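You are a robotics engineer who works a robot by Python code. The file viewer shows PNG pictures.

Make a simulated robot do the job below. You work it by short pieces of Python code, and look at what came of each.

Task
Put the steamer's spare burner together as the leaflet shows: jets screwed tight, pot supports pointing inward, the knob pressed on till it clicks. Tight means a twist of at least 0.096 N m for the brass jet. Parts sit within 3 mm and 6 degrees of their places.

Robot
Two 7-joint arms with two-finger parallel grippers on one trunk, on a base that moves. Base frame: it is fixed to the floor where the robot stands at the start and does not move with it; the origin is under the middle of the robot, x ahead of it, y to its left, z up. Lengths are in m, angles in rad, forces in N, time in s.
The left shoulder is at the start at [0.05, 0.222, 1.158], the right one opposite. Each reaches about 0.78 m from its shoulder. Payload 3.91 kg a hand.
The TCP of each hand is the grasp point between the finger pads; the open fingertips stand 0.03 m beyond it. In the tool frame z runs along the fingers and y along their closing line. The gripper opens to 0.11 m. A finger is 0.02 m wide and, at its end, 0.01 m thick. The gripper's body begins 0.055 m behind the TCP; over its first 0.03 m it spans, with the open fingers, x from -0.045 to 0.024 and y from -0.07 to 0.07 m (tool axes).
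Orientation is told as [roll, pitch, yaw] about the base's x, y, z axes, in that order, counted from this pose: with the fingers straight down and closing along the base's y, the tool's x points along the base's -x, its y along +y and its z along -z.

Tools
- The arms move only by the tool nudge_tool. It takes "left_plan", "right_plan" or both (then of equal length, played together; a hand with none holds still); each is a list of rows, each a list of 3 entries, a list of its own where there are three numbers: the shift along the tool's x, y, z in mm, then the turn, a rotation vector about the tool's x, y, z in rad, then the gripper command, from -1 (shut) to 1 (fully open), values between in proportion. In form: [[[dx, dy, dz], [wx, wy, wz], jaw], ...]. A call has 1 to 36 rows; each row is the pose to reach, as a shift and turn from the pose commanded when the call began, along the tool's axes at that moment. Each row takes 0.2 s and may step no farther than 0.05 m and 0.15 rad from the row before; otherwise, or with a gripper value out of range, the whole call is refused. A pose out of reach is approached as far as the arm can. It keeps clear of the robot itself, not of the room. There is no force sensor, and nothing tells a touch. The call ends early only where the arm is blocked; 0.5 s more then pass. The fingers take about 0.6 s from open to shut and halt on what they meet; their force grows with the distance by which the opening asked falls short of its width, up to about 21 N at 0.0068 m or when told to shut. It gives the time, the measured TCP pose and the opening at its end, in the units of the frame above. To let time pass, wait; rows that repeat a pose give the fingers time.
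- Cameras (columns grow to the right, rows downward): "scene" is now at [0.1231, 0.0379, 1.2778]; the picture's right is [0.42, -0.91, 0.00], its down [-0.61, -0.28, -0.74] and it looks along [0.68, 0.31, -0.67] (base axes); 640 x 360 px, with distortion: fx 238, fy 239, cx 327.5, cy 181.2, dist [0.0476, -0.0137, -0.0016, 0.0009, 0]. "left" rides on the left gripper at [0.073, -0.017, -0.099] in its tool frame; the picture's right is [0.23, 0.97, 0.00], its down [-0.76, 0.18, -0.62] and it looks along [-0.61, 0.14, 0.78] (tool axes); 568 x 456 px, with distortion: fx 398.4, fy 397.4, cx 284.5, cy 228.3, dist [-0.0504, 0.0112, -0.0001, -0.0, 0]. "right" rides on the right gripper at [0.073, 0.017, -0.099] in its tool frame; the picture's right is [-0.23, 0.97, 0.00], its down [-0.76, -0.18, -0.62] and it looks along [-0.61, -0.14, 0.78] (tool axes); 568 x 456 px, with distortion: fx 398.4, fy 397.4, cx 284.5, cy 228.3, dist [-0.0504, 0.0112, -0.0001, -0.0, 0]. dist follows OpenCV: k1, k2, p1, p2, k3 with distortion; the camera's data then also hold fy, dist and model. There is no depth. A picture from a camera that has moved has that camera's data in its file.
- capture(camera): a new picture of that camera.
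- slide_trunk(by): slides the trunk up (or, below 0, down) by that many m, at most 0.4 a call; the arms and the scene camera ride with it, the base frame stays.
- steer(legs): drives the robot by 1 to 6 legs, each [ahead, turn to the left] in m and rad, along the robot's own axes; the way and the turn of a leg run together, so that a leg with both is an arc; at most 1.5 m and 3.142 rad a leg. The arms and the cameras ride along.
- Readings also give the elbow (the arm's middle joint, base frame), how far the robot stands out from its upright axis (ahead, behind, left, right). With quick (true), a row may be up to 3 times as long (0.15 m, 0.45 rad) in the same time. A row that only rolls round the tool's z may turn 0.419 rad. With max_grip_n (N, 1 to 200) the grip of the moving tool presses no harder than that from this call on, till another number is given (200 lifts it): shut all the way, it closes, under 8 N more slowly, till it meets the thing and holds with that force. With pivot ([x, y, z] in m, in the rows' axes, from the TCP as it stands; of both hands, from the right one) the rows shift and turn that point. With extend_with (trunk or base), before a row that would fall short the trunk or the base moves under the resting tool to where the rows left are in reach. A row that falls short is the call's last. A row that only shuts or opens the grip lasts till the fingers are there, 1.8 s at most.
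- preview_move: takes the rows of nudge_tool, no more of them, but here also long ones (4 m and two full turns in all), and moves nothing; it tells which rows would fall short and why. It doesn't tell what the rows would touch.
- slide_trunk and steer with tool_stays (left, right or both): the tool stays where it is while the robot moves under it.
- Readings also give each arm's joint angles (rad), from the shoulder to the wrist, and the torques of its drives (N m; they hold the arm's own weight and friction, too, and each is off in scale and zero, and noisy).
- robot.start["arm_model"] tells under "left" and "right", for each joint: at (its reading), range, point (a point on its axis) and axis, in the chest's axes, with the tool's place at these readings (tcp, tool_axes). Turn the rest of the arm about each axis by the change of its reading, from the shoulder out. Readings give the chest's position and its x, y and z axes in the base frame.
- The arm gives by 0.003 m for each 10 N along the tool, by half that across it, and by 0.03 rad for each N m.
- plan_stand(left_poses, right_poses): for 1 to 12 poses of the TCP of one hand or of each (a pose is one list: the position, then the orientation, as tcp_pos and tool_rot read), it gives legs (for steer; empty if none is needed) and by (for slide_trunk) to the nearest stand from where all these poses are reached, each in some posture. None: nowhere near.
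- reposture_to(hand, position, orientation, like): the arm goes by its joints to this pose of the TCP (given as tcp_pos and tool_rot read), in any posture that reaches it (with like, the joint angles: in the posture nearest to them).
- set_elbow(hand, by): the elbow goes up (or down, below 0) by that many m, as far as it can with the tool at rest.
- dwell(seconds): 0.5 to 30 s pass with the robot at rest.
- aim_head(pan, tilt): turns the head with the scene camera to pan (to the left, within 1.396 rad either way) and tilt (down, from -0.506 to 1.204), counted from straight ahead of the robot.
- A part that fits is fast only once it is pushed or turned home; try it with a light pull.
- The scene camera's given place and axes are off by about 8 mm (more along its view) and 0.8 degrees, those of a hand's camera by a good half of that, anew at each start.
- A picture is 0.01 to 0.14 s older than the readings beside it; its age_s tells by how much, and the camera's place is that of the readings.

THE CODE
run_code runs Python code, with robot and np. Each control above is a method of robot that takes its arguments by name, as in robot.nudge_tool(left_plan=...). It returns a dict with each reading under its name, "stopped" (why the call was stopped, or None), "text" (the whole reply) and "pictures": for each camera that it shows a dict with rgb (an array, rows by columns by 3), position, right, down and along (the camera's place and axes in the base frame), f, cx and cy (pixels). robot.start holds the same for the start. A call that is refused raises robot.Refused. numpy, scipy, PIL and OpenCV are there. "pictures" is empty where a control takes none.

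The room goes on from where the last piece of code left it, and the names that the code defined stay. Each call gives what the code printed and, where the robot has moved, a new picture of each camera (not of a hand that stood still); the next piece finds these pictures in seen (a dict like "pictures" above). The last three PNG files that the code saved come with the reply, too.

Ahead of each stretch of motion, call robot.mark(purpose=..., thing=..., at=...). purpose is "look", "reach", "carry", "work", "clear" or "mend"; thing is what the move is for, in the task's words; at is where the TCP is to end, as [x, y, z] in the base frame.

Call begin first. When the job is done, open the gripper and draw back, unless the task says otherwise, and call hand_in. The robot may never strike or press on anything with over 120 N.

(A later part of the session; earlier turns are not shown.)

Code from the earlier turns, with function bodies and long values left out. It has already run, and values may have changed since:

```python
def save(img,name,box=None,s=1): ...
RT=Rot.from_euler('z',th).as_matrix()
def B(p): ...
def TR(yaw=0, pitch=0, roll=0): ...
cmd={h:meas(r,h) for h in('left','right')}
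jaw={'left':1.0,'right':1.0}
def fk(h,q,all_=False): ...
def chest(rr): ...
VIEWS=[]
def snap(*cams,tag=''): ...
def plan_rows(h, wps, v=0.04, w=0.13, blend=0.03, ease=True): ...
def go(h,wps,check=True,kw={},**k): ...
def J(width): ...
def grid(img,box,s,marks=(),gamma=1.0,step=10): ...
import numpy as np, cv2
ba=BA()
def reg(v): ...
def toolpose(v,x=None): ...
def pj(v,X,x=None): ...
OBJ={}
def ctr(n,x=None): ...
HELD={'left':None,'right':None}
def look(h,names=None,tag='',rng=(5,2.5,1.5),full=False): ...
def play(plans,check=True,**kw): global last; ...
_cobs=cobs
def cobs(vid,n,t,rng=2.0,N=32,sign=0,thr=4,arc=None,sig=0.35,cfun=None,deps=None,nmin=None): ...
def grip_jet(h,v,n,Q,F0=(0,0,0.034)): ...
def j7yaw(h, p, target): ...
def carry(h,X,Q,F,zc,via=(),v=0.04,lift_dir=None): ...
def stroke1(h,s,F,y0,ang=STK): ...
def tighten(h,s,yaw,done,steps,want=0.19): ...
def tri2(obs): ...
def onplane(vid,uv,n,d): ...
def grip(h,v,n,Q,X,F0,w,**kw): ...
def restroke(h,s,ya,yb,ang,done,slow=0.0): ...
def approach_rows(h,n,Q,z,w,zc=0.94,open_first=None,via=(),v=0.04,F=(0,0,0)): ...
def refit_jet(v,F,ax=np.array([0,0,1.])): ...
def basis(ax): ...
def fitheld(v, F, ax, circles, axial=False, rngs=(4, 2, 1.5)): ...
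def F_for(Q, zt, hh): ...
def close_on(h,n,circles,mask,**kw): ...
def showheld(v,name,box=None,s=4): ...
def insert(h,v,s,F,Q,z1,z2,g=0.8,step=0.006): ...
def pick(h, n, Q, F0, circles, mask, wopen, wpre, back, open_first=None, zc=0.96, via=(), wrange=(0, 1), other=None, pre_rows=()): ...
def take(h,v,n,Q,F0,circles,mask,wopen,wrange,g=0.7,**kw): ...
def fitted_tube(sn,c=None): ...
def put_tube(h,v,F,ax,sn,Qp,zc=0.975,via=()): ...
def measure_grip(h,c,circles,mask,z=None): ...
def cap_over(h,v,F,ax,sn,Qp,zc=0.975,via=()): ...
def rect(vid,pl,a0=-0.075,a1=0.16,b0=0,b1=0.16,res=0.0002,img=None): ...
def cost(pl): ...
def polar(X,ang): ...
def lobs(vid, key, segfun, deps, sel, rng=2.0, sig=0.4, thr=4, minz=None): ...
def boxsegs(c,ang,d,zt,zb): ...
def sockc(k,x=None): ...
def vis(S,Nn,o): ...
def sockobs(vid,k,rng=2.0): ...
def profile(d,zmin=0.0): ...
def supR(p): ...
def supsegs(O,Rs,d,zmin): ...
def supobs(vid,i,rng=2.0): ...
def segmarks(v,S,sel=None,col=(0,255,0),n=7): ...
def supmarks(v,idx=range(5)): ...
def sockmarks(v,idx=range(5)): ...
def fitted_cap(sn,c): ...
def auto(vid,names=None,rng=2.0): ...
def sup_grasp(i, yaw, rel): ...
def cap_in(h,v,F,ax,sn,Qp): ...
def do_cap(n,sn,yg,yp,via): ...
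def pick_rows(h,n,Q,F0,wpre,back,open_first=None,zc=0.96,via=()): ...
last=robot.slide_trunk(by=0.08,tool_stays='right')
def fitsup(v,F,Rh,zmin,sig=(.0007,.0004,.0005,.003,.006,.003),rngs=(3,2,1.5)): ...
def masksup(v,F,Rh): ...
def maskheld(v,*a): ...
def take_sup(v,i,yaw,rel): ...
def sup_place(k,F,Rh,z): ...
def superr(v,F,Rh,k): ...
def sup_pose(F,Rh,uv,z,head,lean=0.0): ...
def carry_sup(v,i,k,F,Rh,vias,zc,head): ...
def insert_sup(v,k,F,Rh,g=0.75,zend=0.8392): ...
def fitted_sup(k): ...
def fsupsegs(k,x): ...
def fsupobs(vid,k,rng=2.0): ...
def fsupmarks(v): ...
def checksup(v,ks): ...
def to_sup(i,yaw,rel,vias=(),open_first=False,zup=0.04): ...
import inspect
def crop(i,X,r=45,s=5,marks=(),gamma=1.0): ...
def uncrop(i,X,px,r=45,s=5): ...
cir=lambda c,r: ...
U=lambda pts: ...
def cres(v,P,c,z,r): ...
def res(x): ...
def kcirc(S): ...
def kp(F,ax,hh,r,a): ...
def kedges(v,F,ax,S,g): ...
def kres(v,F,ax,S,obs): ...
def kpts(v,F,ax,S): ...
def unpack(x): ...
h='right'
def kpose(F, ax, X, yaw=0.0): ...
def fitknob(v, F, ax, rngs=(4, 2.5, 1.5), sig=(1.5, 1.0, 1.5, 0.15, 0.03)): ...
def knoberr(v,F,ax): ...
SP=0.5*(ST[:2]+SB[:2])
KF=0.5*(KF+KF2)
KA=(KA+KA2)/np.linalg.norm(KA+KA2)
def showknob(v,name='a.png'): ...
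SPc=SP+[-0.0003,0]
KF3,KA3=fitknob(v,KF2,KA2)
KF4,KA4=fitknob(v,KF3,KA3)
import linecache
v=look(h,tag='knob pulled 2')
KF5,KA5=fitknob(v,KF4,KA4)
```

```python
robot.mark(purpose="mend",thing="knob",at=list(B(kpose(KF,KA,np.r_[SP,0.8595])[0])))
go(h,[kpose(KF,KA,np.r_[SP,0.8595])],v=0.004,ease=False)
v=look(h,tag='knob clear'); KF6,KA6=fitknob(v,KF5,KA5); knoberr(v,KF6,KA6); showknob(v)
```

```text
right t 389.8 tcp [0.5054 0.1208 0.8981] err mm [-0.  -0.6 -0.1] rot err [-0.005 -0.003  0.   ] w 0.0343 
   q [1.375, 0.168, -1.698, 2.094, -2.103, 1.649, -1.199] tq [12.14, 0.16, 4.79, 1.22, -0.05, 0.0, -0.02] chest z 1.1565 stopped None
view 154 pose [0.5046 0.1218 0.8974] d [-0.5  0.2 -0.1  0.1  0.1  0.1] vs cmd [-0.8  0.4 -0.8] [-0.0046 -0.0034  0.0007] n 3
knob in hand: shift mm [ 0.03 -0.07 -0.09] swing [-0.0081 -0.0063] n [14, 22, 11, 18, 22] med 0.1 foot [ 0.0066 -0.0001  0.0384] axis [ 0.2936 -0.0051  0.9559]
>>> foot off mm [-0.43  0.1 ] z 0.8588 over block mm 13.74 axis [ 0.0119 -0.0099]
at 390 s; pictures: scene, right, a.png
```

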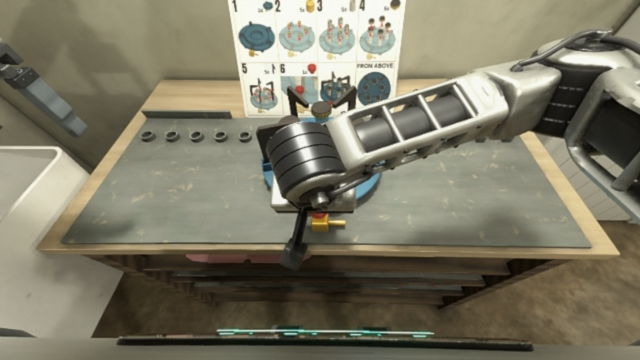

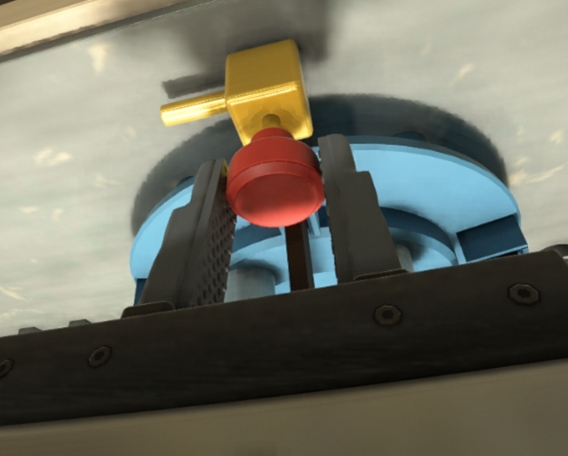

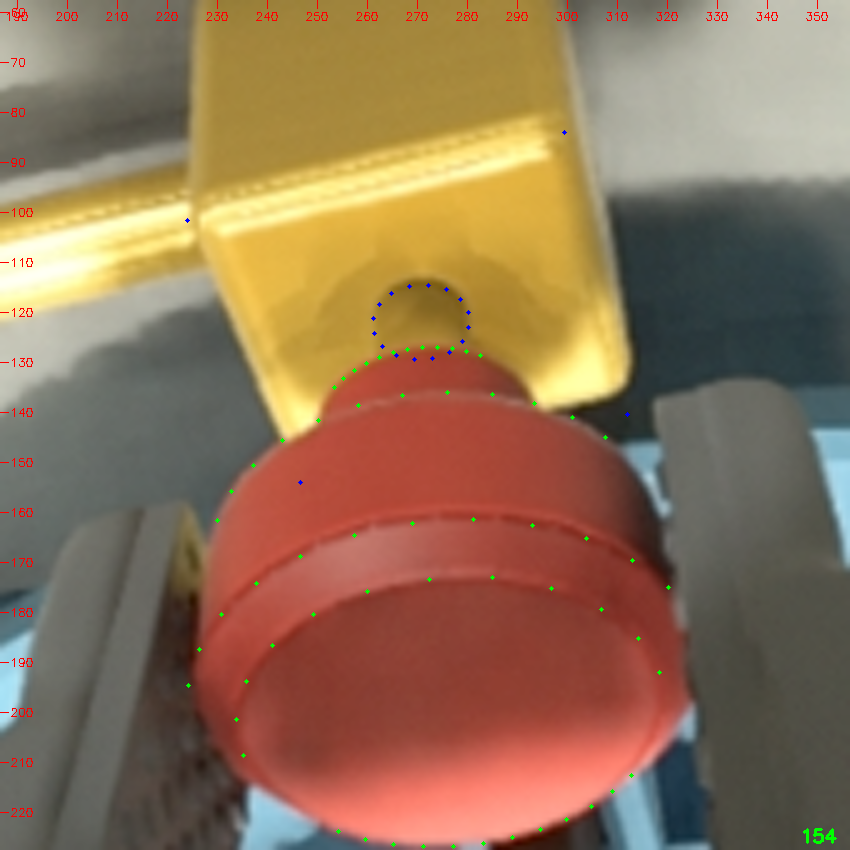

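```python
robot.mark(purpose="work",thing="knob",at=list(B(kpose(KF,KA,np.r_[SP,0.8445])[0])))
go(h,[kpose(KF,KA,np.r_[SP,0.8356])],v=0.003,ease=False)
v=look(h,tag='knob pressed 2'); KF7,KA7=fitknob(v,KF6,KA6); knoberr(v,KF7,KA7); showknob(v)
```

```text
right t 391.5 tcp [0.5071 0.1206 0.8844] err mm [ 1.7 -0.8 10.1] rot err [ 0.    -0.014 -0.002] w 0.0343 
   q [1.353, 0.169, -1.735, 2.082, -2.155, 1.625, -1.192] tq [4.63, -0.24, -1.38, 0.3, 1.33, -0.67, 0.07] chest z 1.1554 stopped None
view 155 pose [0.5053 0.1215 0.8829] d [-0.4  0.  -0.6 -0.1  0.4  0. ] vs cmd [-0.1  0.1  8.6] [-0.0001 -0.0152 -0.0016] n 4
knob in hand: shift mm [-0.16 -0.15  0.19] swing [ 0.0216 -0.0088] n [15, 17, 9, 21, 22] med 0.11 foot [ 0.007  -0.      0.0384] axis [0.3142 0.0032 0.9493]
>>> foot off mm [0.35 0.11] z 0.8442 over block mm -0.84 axis [0.0021 0.003 ]
at 392 s; pictures: scene, right, a.png
```

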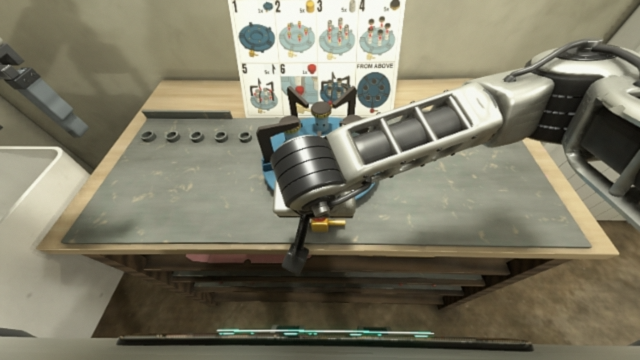

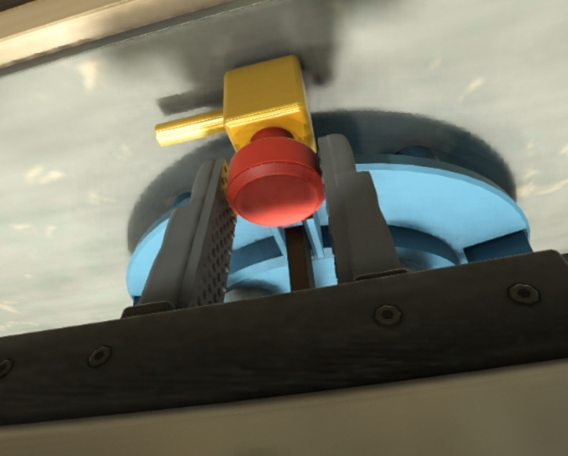

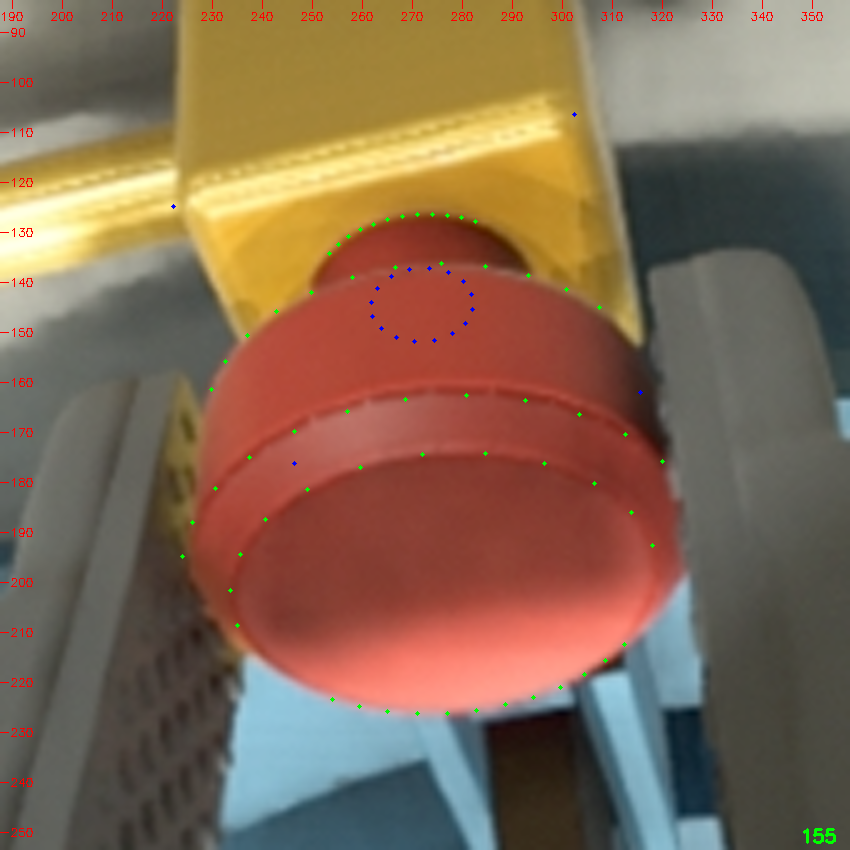

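```python
go(h,[kpose(KF,KA,np.r_[SPc,0.8473])],v=0.003,ease=False)
v=look(h,tag='knob pulled 3'); KF8,KA8=fitknob(v,KF7,KA7); knoberr(v,KF8,KA8); showknob(v)
```

```text
right t 392.5 tcp [0.5073 0.1207 0.8845] err mm [ 2.1 -0.7 -1.5] rot err [ 0.    -0.006  0.   ] w 0.0343 
   q [1.356, 0.171, -1.731, 2.084, -2.142, 1.623, -1.194] tq [12.94, 0.59, 5.15, 2.58, 0.43, 0.6, -0.06] chest z 1.1544 stopped None
view 156 pose [0.5057 0.1214 0.8828] d [-0.3  0.1 -0.6 -0.3  0.3 -0.1] vs cmd [ 0.6 -0.  -3.2] [ 0.0003 -0.0062  0.0003] n 3
knob in hand: shift mm [ 0.02  0.07 -0.05] swing [-0.0073  0.0023] n [15, 19, 10, 19, 22] med 0.1 foot [0.0068 0.     0.0385] axis [0.3072 0.0011 0.9516]
>>> foot off mm [0.52 0.02] z 0.8441 over block mm -1.01 axis [0.0004 0.0012]
at 393 s; pictures: scene, a.png
```

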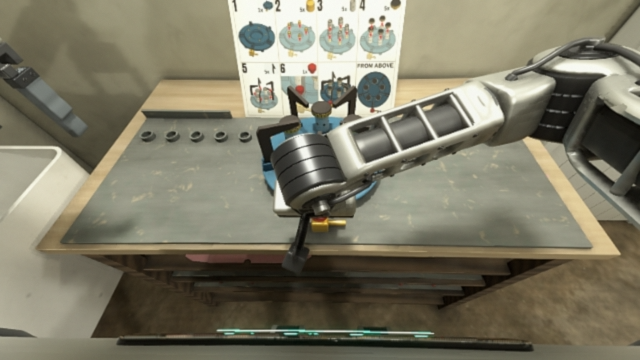

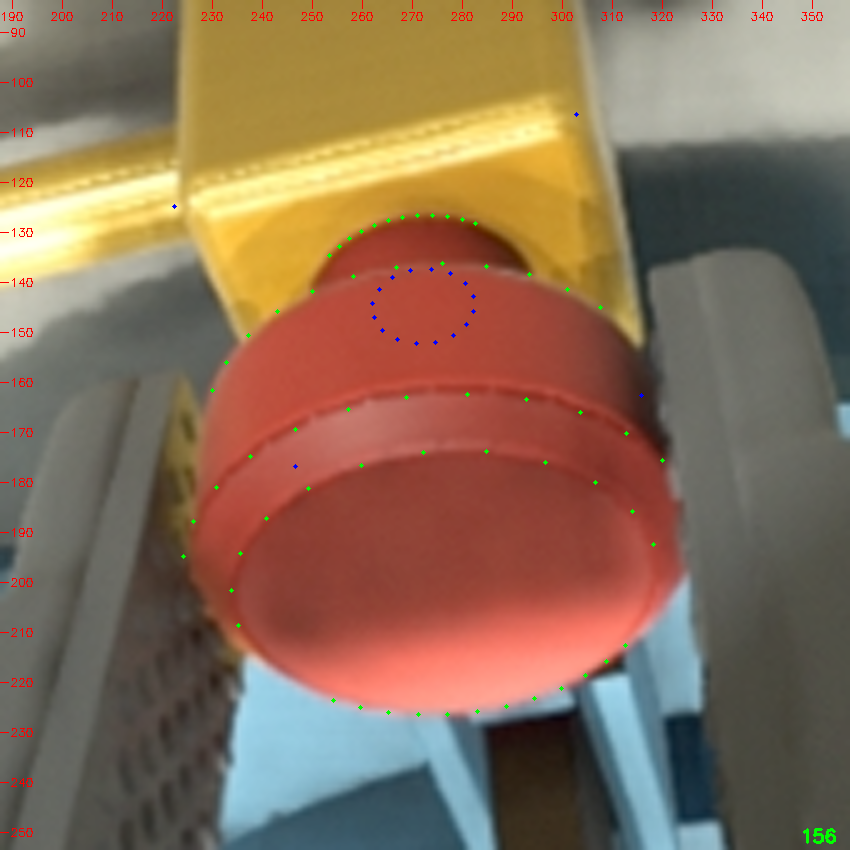

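```python
q=np.array(last['right_joint angles']); p,Q,pts,axs=fk('right',q,True); cp,cR=chest(last)
Xk_=p+Q@np.array([0,0,0.0126]); Jv=np.array([RT.T@cR@np.cross(a,Xk_-pp) for a,pp in zip(axs,pts)]); print(np.round(Jv,3))
T={'148 free':[11.35,0.01,4.73,1.55,-0.18,-0.13,-0.04],'149 free':[11.86,-0.67,5.06,1.58,-0.17,-0.12,0.02],'150 on':[8.76,-1.38,3.25,1.6,0.54,-0.42,-0.02],'151 press':[6.16,-0.68,0.03,0.81,1.03,-0.6,0.09],'152 pull':[12.97,-0.66,6.33,2.9,0.1,0.06,-0.12],'153 popped':[11.3,-1.18,4.61,2.47,0.26,-0.06,0.07],'154 free':[12.14,0.16,4.79,1.22,-0.05,0,-0.02],'155 press':[4.63,-0.24,-1.38,0.3,1.33,-0.67,0.07],'156 pull':[12.94,0.59,5.15,2.58,0.43,0.6,-0.06]}
t0=np.mean([T[k] for k in T if 'free' in k],0); W=1/np.array([.6,.6,.4,.4,.2,.2,.1])
for k,t in T.items():
    d=np.array(t)-t0; f=np.linalg.lstsq(Jv*W[:,None],d*W,rcond=None)[0]; print(k,'force on the knob (u,v,z)',np.round(f,1),'rest',np.round(d-Jv@f,2))
print(np.sqrt(np.diag(np.linalg.inv((Jv*W[:,None]).T@(Jv*W[:,None])))))
```

```text
[[ 0.283  0.002  0.266]
 [ 0.239 -0.319 -0.052]
 [ 0.098  0.217  0.279]
 [-0.297  0.027  0.069]
 [-0.179 -0.074 -0.058]
 [ 0.071 -0.188  0.023]
 [-0.    -0.    -0.   ]]
148 free force on the knob (u,v,z) [ 0.   0.2 -0.7] rest [-0.25  0.2   0.03  0.15 -0.07  0.   -0.03]
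149 free force on the knob (u,v,z) [-0.3  0.4  0.7] rest [-0.02 -0.27 -0.04 -0.02 -0.02  0.05  0.03]
150 on force on the knob (u,v,z) [-2.4  1.  -6.3] rest [-0.66 -0.63  0.17 -0.16 -0.05  0.18 -0.01]
151 press force on the knob (u,v,z) [ -1.9   0.8 -17.3] rest [-0.49 -0.7   0.01 -0.03 -0.11  0.17  0.1 ]
152 pull force on the knob (u,v,z) [-3.1 -1.3  7.4] rest [ 0.1   0.23 -0.01  0.05  0.01 -0.05 -0.11]
153 popped force on the knob (u,v,z) [-2.9 -0.6  1.2] rest [ 0.01 -0.46 -0.17  0.1  -0.1   0.08  0.08]
154 free force on the knob (u,v,z) [ 0.3 -0.6  0. ] rest [ 0.27  0.07  0.02 -0.13  0.09 -0.05 -0.01]
155 press force on the knob (u,v,z) [ -1.6   0.7 -22.7] rest [-0.65 -0.64  0.11 -0.09 -0.09  0.18  0.08]
156 pull force on the knob (u,v,z) [-2.8 -4.5  5.8] rest [ 0.42  0.29 -0.08  0.02  0.06 -0.1  -0.05]
[0.8234 0.8868 1.3633]
at 393 s; pictures: none, as the robot has not moved
```

```python
h='right'; pN,QN,_=kpose(KF,KA,np.r_[SPc,0.8438]); zt_=RT.T@QN[:,2]
robot.mark(purpose="clear",thing="knob",at=list(B(pN-zt_*0.075)))
rows=[(B(pN),QN,-1.0),(B(pN),QN,J(0.056))]
cmd_old=cmd[h]; cmd[h]=(B(pN),QN); jaw_old=jaw[h]; jaw[h]=J(0.056)
rows+=plan_rows(h,[(pN-zt_*0.075,QN,J(0.08))],v=0.028); cmd[h]=cmd_old; jaw[h]=jaw_old
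play({h:rows}); HELD[h]=None
v=look(h,tag='knob done',full=True)
p,Q=toolpose(v); Fw=Q.T@(np.r_[SP,0.8445]-p); Aw=Q.T@np.array([0,0,-1.])
F9,A9=fitknob(v,Fw,Aw,sig=(1.0,1.0,1.5,.1,.1)); knoberr(v,F9,A9)
save(crop(v['id'],np.r_[SP,0.852],r=60,s=7,gamma=0.8,marks=list(v['held_pts'])),'a.png')
```

```text
right t 394.4 tcp [0.48   0.1209 0.9538] err mm [-2.5 -0.5 -0.2] rot err [ 0.002 -0.006 -0.001] w 0.0805 
   q [1.517, 0.127, -1.604, 2.194, -1.915, 1.717, -1.089] tq [11.04, 0.36, 4.91, 0.3, -0.02, 0.05, -0.02] chest z 1.1531 stopped None
view 157 pose [0.4795 0.1223 0.9529] d [-0.3  0.4  0.   0.6 -0.2  0.3] vs cmd [-3.   0.9 -1.1] [ 0.0026 -0.0064 -0.0006] n 8
knob in hand: shift mm [-0.06  0.12 -0.35] swing [-0.0017  0.0135] n [22, 21, 21, 20, 22] med 0.24 foot [ 0.0038 -0.0014  0.1124] axis [ 0.3062 -0.0152  0.9519]
>>> foot off mm [-0.01 -0.23] z 0.8449 over block mm -0.23 axis [ 0.0017 -0.0128]
at 394 s; pictures: scene, right, a.png
```

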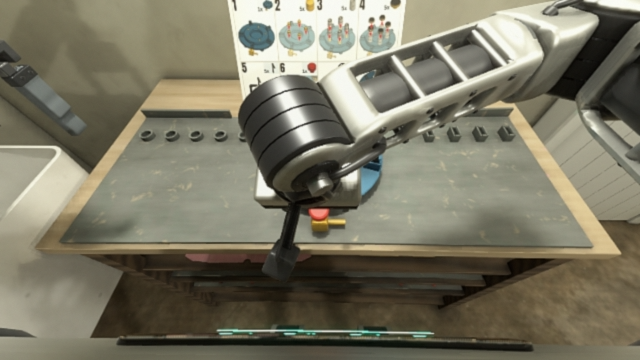

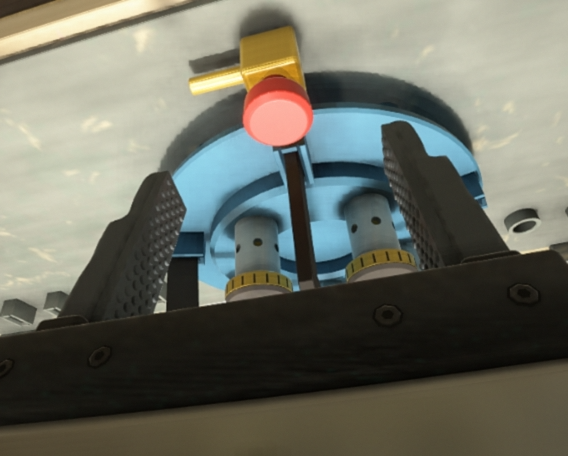

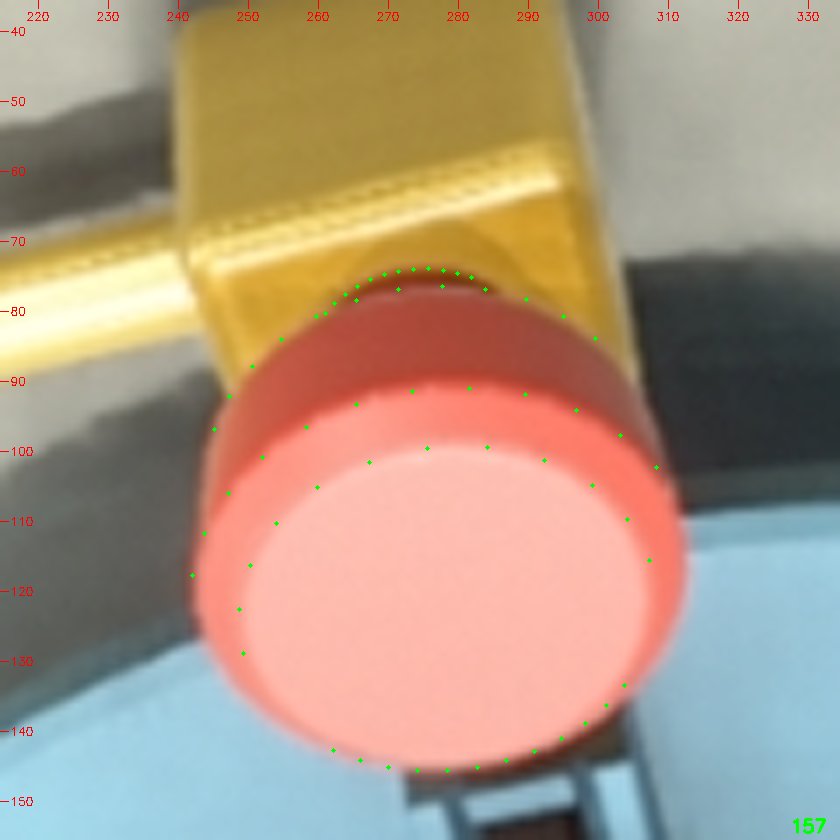

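```python
robot.mark(purpose="clear",thing="burner",at=list(B((0.565,-0.20,1.03))))
go(h,[((0.485,0.075,1.005),TR(-0.02,0.2),0.8),((0.545,-0.07,1.03),TR(-0.1,0.08),1.0),((0.565,-0.20,1.03),TR(-0.2,0.03),1.0)],v=0.04,blend=0.03)
sv=reg(snap('scene',tag='final')); lv=reg(snap('left',tag='final')); print(sv['id'],lv['id'])
save(grid(sv['rgb'],(240,60,410,245),6),'a.png'); save(lv['rgb'],'b.png')
```

```text
right t 397.0 tcp [ 0.5596 -0.2019  1.0317] err mm [-5.4 -1.9  1.7] rot err [-0.002  0.004  0.003] w 0.1094 
   q [1.581, 1.257, -1.342, 2.103, -1.473, 1.763, -2.082] tq [9.65, 0.03, 4.66, -0.17, 0.04, -0.04, 0.04] chest z 1.156 stopped None
158 159
at 397 s; pictures: scene, right, a.png, b.png
```

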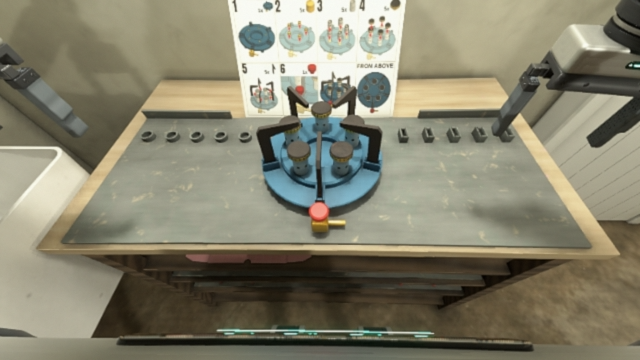

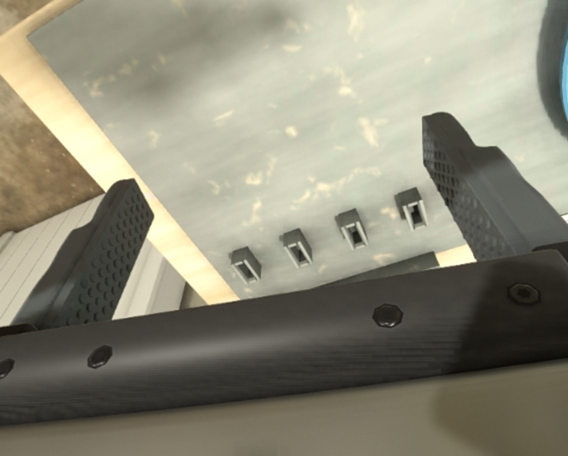

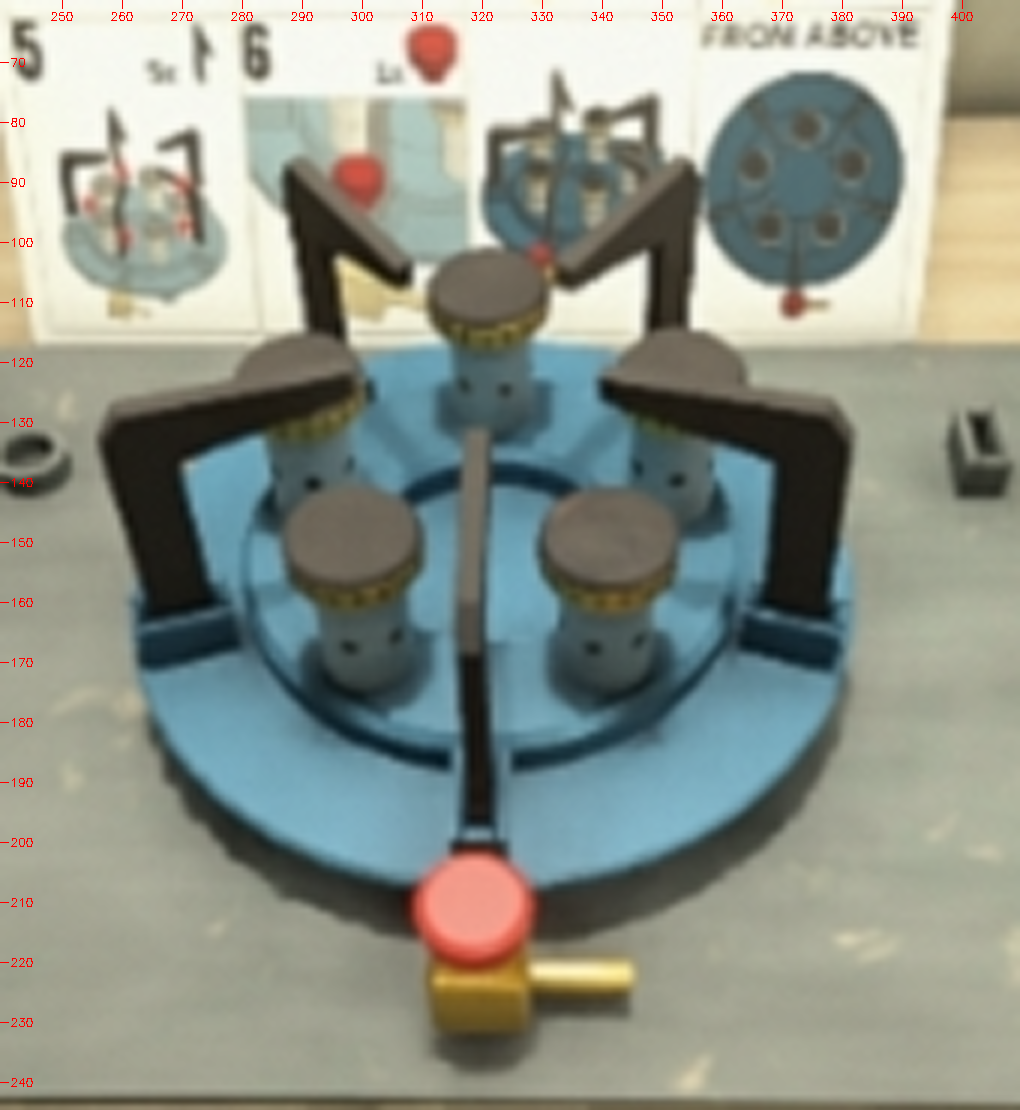

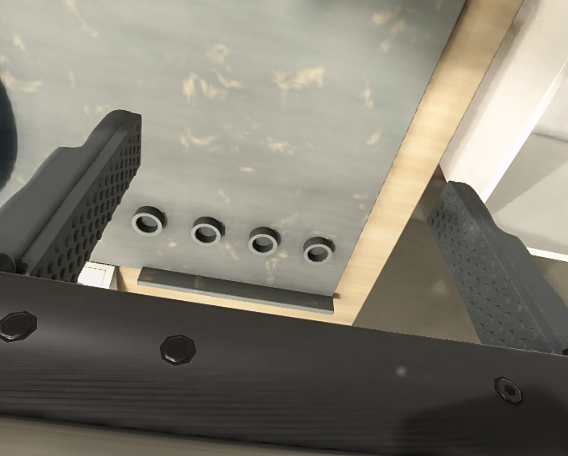

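```python
for g_ in (4,2.5,1.5):
    auto(sv['id'],None,g_)
    for n,typ in OBJ.items():
        if typ=='fcap': _cobs(sv['id'],n,'fc_top',min(g_,2),N=32,nmin=10,sig=.5)
    ba.solve(free=[sv['k']])
print(np.round(ba.x[sv['k']]*1000,1),sum(1 for k in ba.blocks if k[1]==sv['id']))
xi=dict(ba.x)
for k in range(5):
    c,a=sockc(k); xi['S%d'%k]=np.array([c[0],c[1],a+np.pi,0,0,0.842])
mk=[]
for k in range(5):
    S_,Nn=fsupsegs(k,xi); S_=np.array(S_); 
    for seg in S_.reshape(-1,2,3): mk+=list(pj(sv,seg))
for n,typ in OBJ.items():
    if typ=='fcap': mk+=[(p[0],p[1],(255,0,255)) for p in pj(sv,cir(np.r_[ctr(n),ba.x['fc_top'][0]],ba.x['fc_top'][1]))]
save(grid(sv['rgb'],(245,75,395,240),7,mk,0.8),'a.png')
for g_ in (2.5,1.5):
    for k in range(5): fsupobs(sv['id'],k,g_)
    for vid,ks in ((142,(1,3)),(143,(1,3)),(157,(2,3))):
        for k in ks: fsupobs(vid,k,g_*2)
    ba.solve(free=['S%d'%k for k in range(5)])
for k in range(5):
    p=ba.x['S%d'%k]; c,a=sockc(k); print('support',k,'foot off mm',np.round((p[:2]-c)*1000,1),'z',round(p[5],4),'heading, lean, side deg',np.round(np.degrees([(p[2]-a)%(2*np.pi)-np.pi,p[3],p[4]]),1))
print(last['left_gripper_width'],last['right_gripper_width'])
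```

```text
[-0.  -0.  -0.2 -0.2  0.3  0.1] 8
support 0 foot off mm [-0.1 -0.1] z 0.8415 heading, lean, side deg [0.1 0.8 0.1]
support 1 foot off mm [ 0.2 -0. ] z 0.8419 heading, lean, side deg [-0.   1.5  0.5]
support 2 foot off mm [ 0.  -0.4] z 0.842 heading, lean, side deg [0.3 3.6 0.1]
support 3 foot off mm [-0.6 -0.5] z 0.8415 heading, lean, side deg [ 0.3  3.6 -0.2]
support 4 foot off mm [ 0. -0.] z 0.8422 heading, lean, side deg [ 1.   1.7 -0.3]
0.1095 0.1094
at 397 s; pictures: a.png
```

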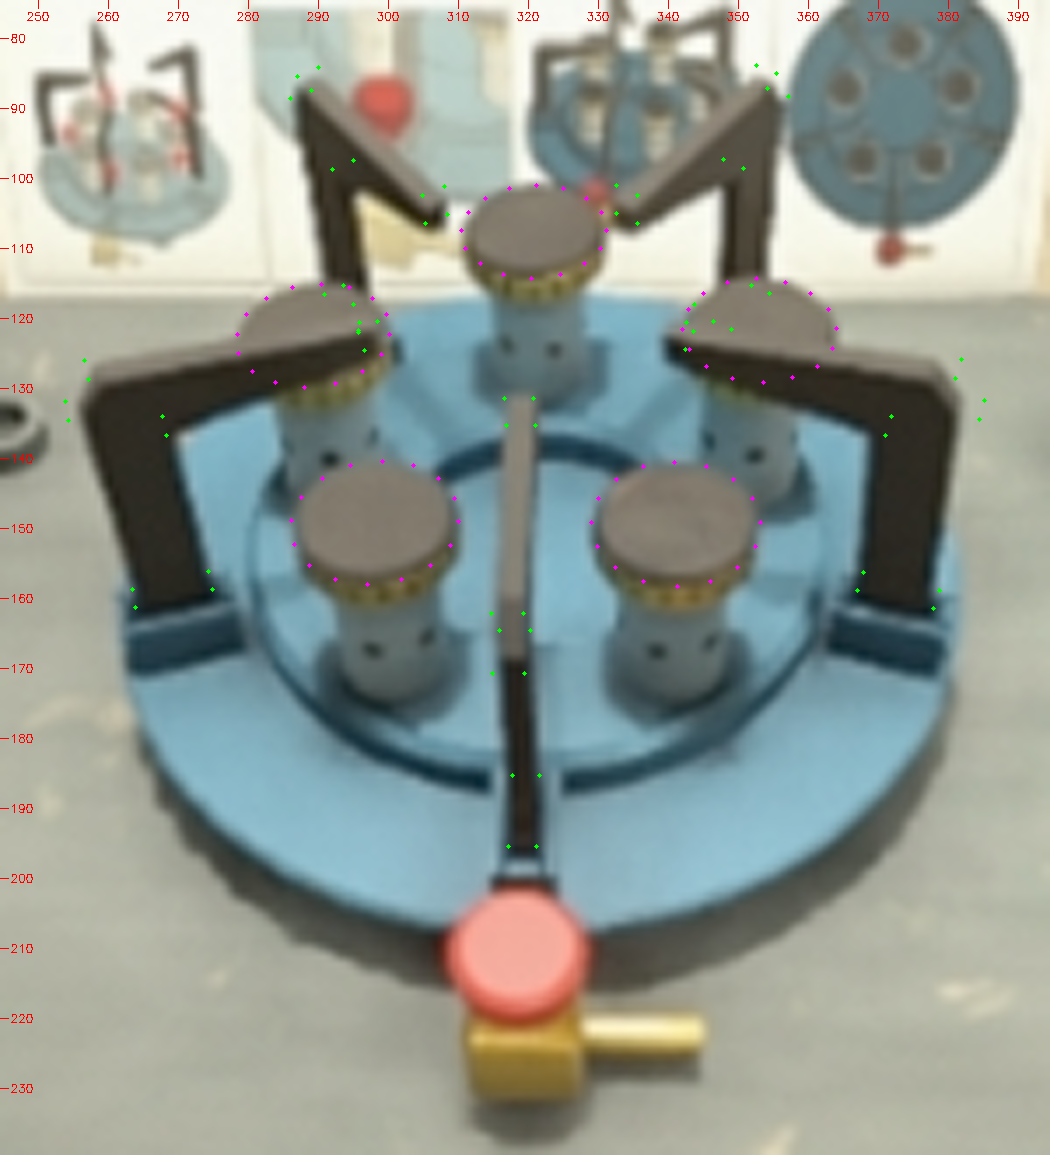

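```python
print([k for k in ba.blocks if 'fsup' in str(k)])
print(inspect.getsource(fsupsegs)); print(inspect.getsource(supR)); print(ba.x['prof'])
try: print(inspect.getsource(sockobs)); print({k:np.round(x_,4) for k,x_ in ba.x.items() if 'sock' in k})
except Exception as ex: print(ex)
def supmarks(vw,ks,x=None):
    mk=[]
    for k in ks:
        S_,Nn=fsupsegs(k,x or ba.x)
        for seg in np.array(S_).reshape(-1,2,3):
            mk+=list(pj(vw,seg[0]+np.linspace(0,1,7)[:,None]*(seg[1]-seg[0])))
    return mk
w=VIEWS[142]
save(np.hstack([grid(w['rgb'],(90,180,220,330),5,supmarks(w,[3]),0.6),grid(w['rgb'],(425,130,555,280),5,supmarks(w,[1]),0.6)]),'a.png')
save(grid(sv['rgb'],(245,75,395,240),7,supmarks(sv,range(5)),0.7),'b.png')
```

```text
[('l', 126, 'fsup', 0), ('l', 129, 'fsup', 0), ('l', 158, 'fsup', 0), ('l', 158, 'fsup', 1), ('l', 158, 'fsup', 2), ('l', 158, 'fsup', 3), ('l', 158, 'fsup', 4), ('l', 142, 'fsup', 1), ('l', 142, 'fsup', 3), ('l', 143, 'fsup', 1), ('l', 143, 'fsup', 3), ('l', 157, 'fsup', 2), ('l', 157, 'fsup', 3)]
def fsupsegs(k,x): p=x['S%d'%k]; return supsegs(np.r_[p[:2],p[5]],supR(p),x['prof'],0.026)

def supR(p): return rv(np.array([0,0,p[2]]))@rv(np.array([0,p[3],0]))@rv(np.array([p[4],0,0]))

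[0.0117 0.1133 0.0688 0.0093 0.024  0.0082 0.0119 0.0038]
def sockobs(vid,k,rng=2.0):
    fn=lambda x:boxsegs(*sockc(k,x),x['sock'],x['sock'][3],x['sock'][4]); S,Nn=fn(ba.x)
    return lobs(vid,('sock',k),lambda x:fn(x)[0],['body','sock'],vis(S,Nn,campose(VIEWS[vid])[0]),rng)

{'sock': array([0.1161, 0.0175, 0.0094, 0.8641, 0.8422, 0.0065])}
at 397 s; pictures: a.png, b.png
```

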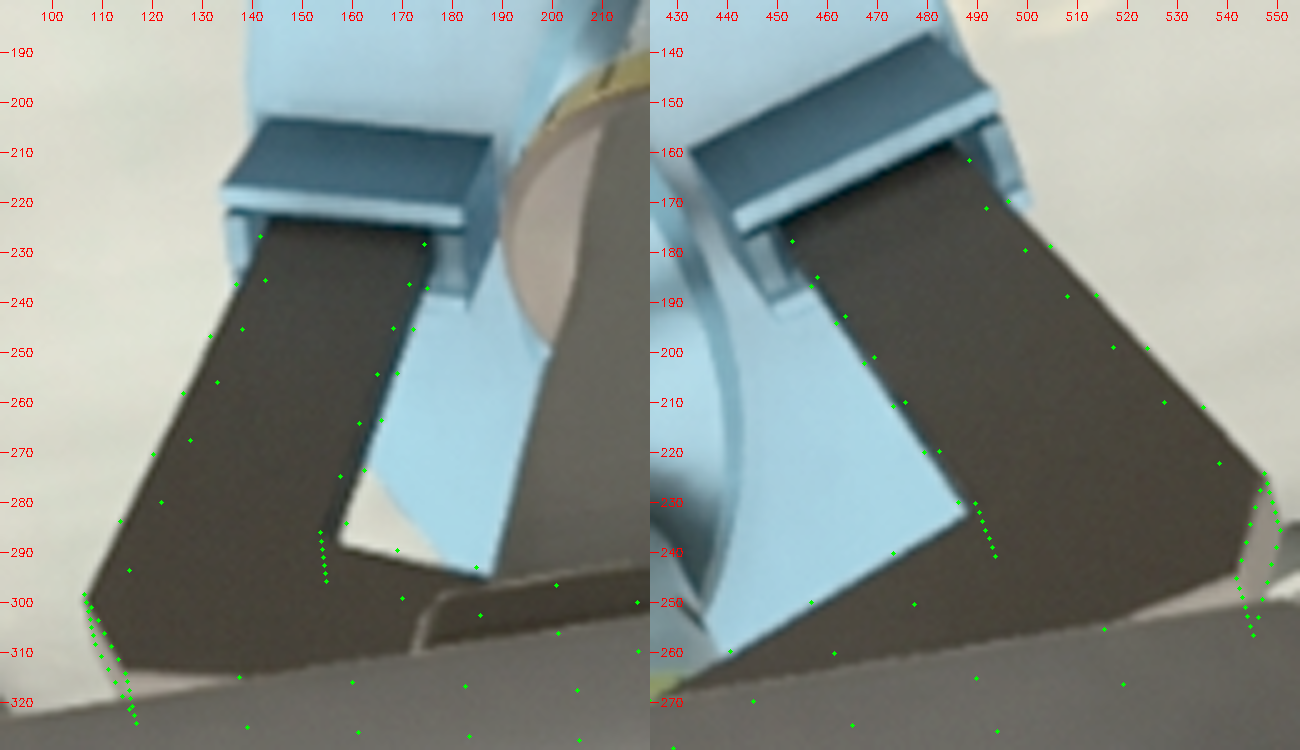

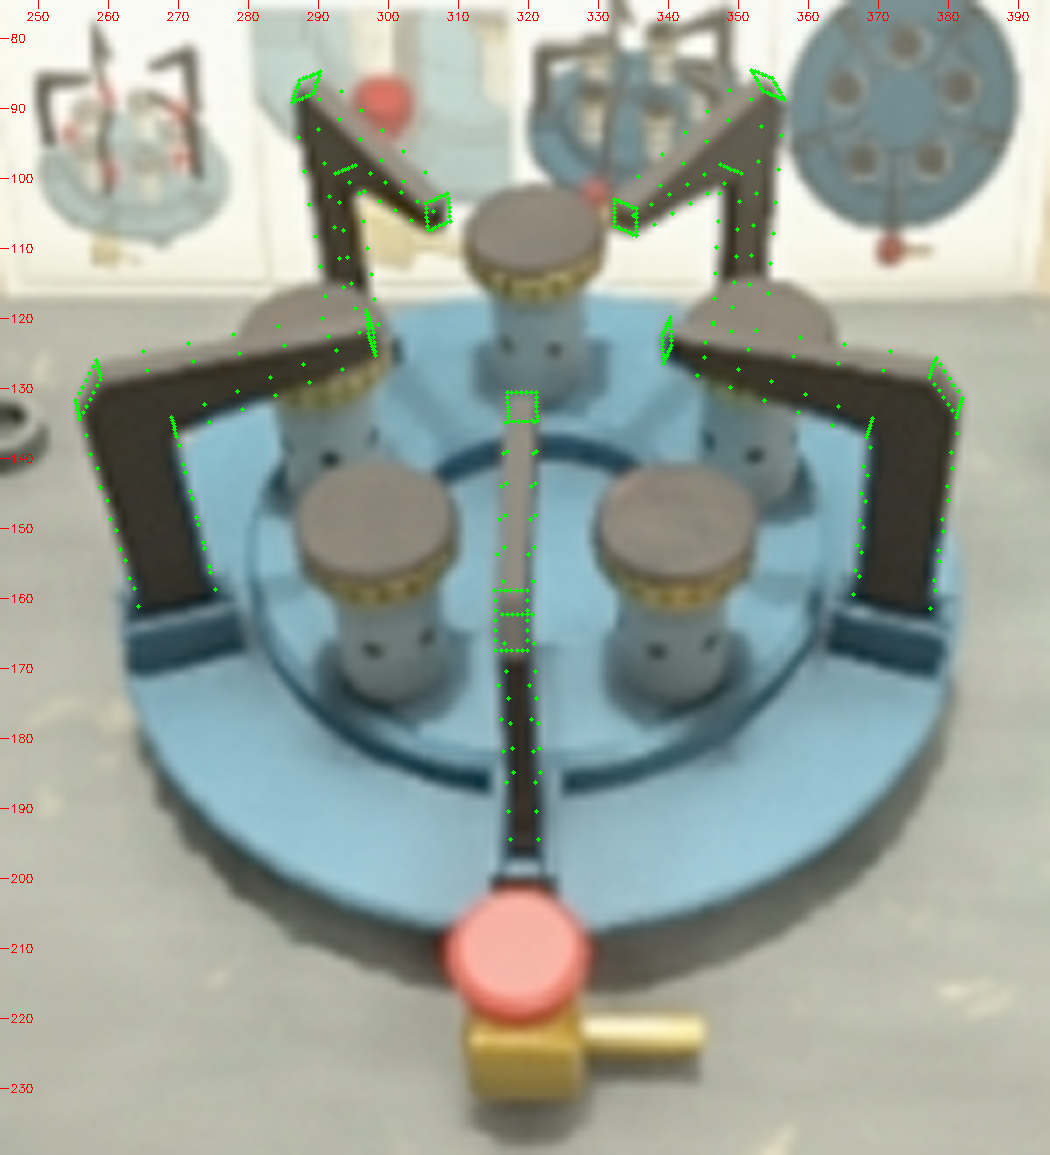

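```python
def onefit(vid,k,leans=(0.0,0.03,0.06)):
    c,a=sockc(k); keep={b:ba.blocks.pop(b) for b in list(ba.blocks) if len(b)>3 and b[2]=='fsup' and b[3]==k}; x0=ba.x['S%d'%k].copy(); out=[]
    for l in leans:
        ba.x['S%d'%k][:]=[c[0],c[1],a+np.pi,l,0,0.842]; n=0
        for g in (5,3,1.5) if VIEWS[vid]['cam']!='scene' else (2.5,1.5,1.5):
            n=fsupobs(vid,k,g)
            if not n: break
            ba.solve(free=['S%d'%k])
        p=ba.x['S%d'%k]; out.append((n,round(float(np.degrees(p[3])),1),round(float(-(p[:2]-c)@np.array([np.cos(a),np.sin(a)])*1000),1)))
        ba.blocks.pop(('l',vid,'fsup',k),None)
    ba.blocks.update(keep); ba.x['S%d'%k][:]=x0; return out
for k,vids in ((0,(126,129,130,134,135,138,139,158)),(1,(134,135,138,139,142,143,148,149,153,158)),(3,(138,139,142,143,157,158)),(4,(142,143,148,157,158)),(2,(148,149,157,158))):
    for vid in vids:
        try: print('S%d'%k,vid,VIEWS[vid].get('tag'),onefit(vid,k))
        except Exception as ex: print(k,vid,ex)
w=VIEWS[157]; save(grid(w['rgb'],(250,130,350,300),6,supmarks(w,[2]),0.6),'a.png')
```

```text
S0 126 left S0 [(48, 0.8, 0.0), (48, 0.8, 0.0), (48, 0.8, 0.0)]
S0 129 support over 1 [(18, 0.8, 0.1), (21, 1.0, 0.2), (21, 1.0, 0.2)]
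S0 130 support in 1 [(9, 1.1, 0.1), (9, 1.1, 0.1), (9, 2.0, -0.3)]
S0 134 support over 3 [(0, 0.0, 0.0), (0, 1.7, 0.0), (0, 3.4, 0.0)]
S0 135 support in 3 [(0, 0.0, 0.0), (0, 1.7, 0.0), (0, 3.4, 0.0)]
S0 138 support over 4 [(22, 0.8, 0.1), (22, 0.8, 0.1), (10, 3.5, -0.9)]
S0 139 support in 4 [(13, 1.1, 0.0), (13, 1.1, 0.0), (13, 1.1, 0.0)]
S0 158 final [(22, 1.4, 0.0), (22, 1.4, 0.0), (22, 1.4, 0.0)]
S1 134 support over 3 [(0, 0.0, 0.0), (0, 1.7, 0.0), (0, 3.4, 0.0)]
S1 135 support in 3 [(0, 0.0, 0.0), (0, 1.7, 0.0), (0, 3.4, 0.0)]
S1 138 support over 4 [(0, 0.0, 0.0), (0, 1.7, 0.0), (0, 3.4, 0.0)]
S1 139 support in 4 [(0, 0.0, 0.0), (0, 1.7, 0.0), (0, 3.4, 0.0)]
S1 142 support over 2 [(26, 1.6, 0.0), (26, 1.6, 0.0), (25, 1.7, -0.0)]
S1 143 support in 2 [(12, 1.6, -0.0), (12, 1.6, -0.0), (12, 1.6, -0.0)]
S1 148 knob over spindle [(0, 0.0, 0.0), (0, 1.7, 0.0), (0, 3.4, 0.0)]
S1 149 knob at tip [(0, 0.0, 0.0), (0, 1.7, 0.0), (0, 3.4, 0.0)]
S1 153 knob pulled 2 [(0, 0.0, 0.0), (0, 1.7, 0.0), (0, 3.4, 0.0)]
S1 158 final [(26, 1.6, -0.1), (26, 1.6, -0.1), (26, 1.6, -0.1)]
S3 138 support over 4 [(27, 3.3, -0.1), (27, 3.3, -0.1), (27, 3.3, -0.1)]
S3 139 support in 4 [(14, 3.6, -0.4), (19, 3.6, -0.2), (19, 3.6, -0.3)]
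S3 142 support over 2 [(19, 3.3, -0.7), (19, 3.3, -0.7), (19, 3.3, -0.7)]
S3 143 support in 2 [(9, 3.1, -0.6), (9, 3.1, -0.6), (9, 3.1, -0.6)]
S3 157 knob done [(7, 3.4, -0.2), (7, 3.4, -0.2), (7, 3.4, -0.2)]
S3 158 final [(30, 2.8, -0.0), (30, 2.8, -0.0), (30, 2.8, -0.0)]
S4 142 support over 2 [(0, 0.0, 0.0), (0, 1.7, 0.0), (0, 3.4, 0.0)]
S4 143 support in 2 [(0, 0.0, 0.0), (0, 1.7, 0.0), (0, 3.4, 0.0)]
S4 148 knob over spindle [(0, 0.0, 0.0), (0, 1.7, 0.0), (0, 3.4, 0.0)]
S4 157 knob done [(0, 0.0, 0.0), (0, 1.7, 0.0), (0, 3.4, 0.0)]
S4 158 final [(19, 1.7, -0.0), (19, 1.7, -0.0), (19, 1.7, -0.0)]
S2 148 knob over spindle [(0, 0.0, 0.0), (7, 2.6, -0.0), (7, 2.6, -0.0)]
S2 149 knob at tip [(0, 0.0, 0.0), (0, 1.7, 0.0), (6, 2.3, -0.0)]
S2 157 knob done [(24, 2.6, -0.0), (24, 2.6, -0.0), (23, 2.5, -0.0)]
S2 158 final [(33, 2.1, -0.0), (33, 2.1, -0.0), (33, 2.1, -0.0)]
at 397 s; pictures: a.png
```

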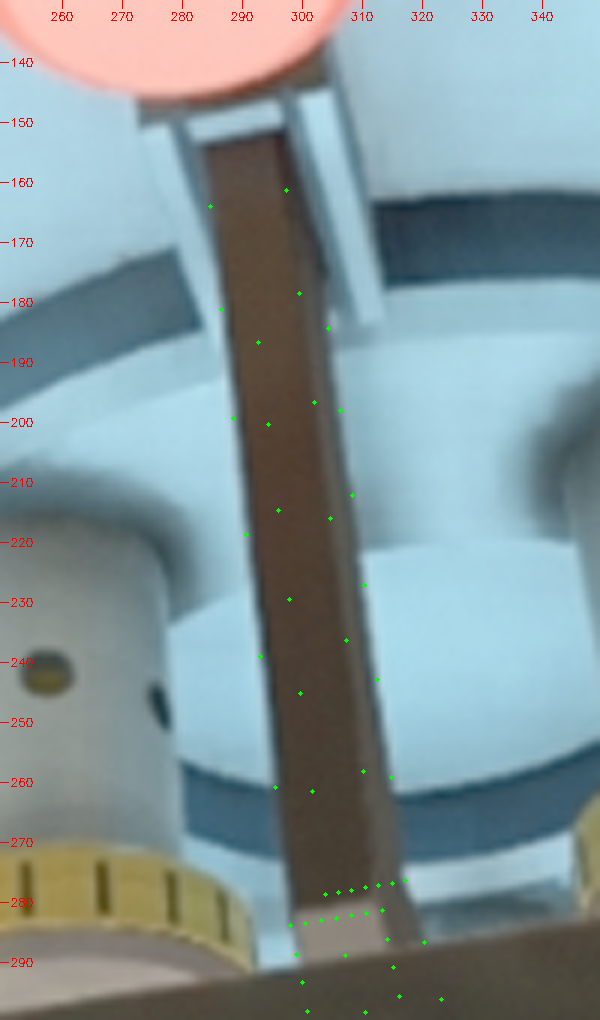

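```python
print([round(float(np.degrees(ba.x['P%d'%i][3])),2) for i in range(5)])
print({n:np.round(ctr(n),4) for n,t in OBJ.items() if t in('fcap','stud')}, ba.x['body'])
ids0=[i for i,w in (VIEWS.items() if isinstance(VIEWS,dict) else enumerate(VIEWS)) if w['cam']=='scene']; print(ids0)
save(np.vstack([VIEWS[ids0[0]]['rgb'],sv['rgb']]),'a.png')
```

```text
[3.33, 3.38, 3.37, 3.43, 3.31]
{'s0': array([0.7416, 0.1219]), 's1': array([0.6931, 0.1884]), 's2': array([0.6148, 0.1628]), 's3': array([0.615 , 0.0804]), 's4': array([0.6933, 0.0551]), 'Cs4': array([0.6944, 0.0541]), 'Cs0': array([0.741 , 0.1231]), 'Cs1': array([0.6922, 0.1877]), 'Cs3': array([0.6161, 0.0803]), 'Cs2': array([0.6163, 0.1624])} [0.6716 0.1217 0.0019]
[2, 5, 8, 144, 158]
at 397 s; pictures: a.png
```

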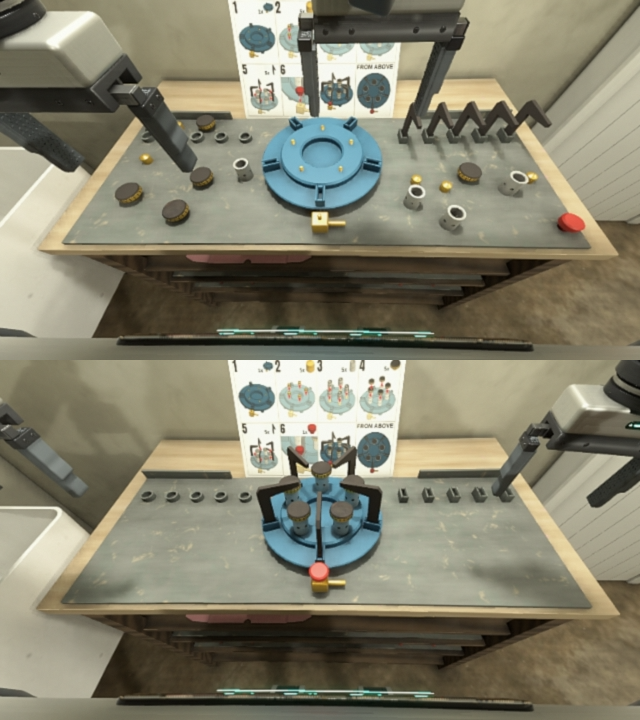

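Request:
hand_in()

```text
Handed in.
```

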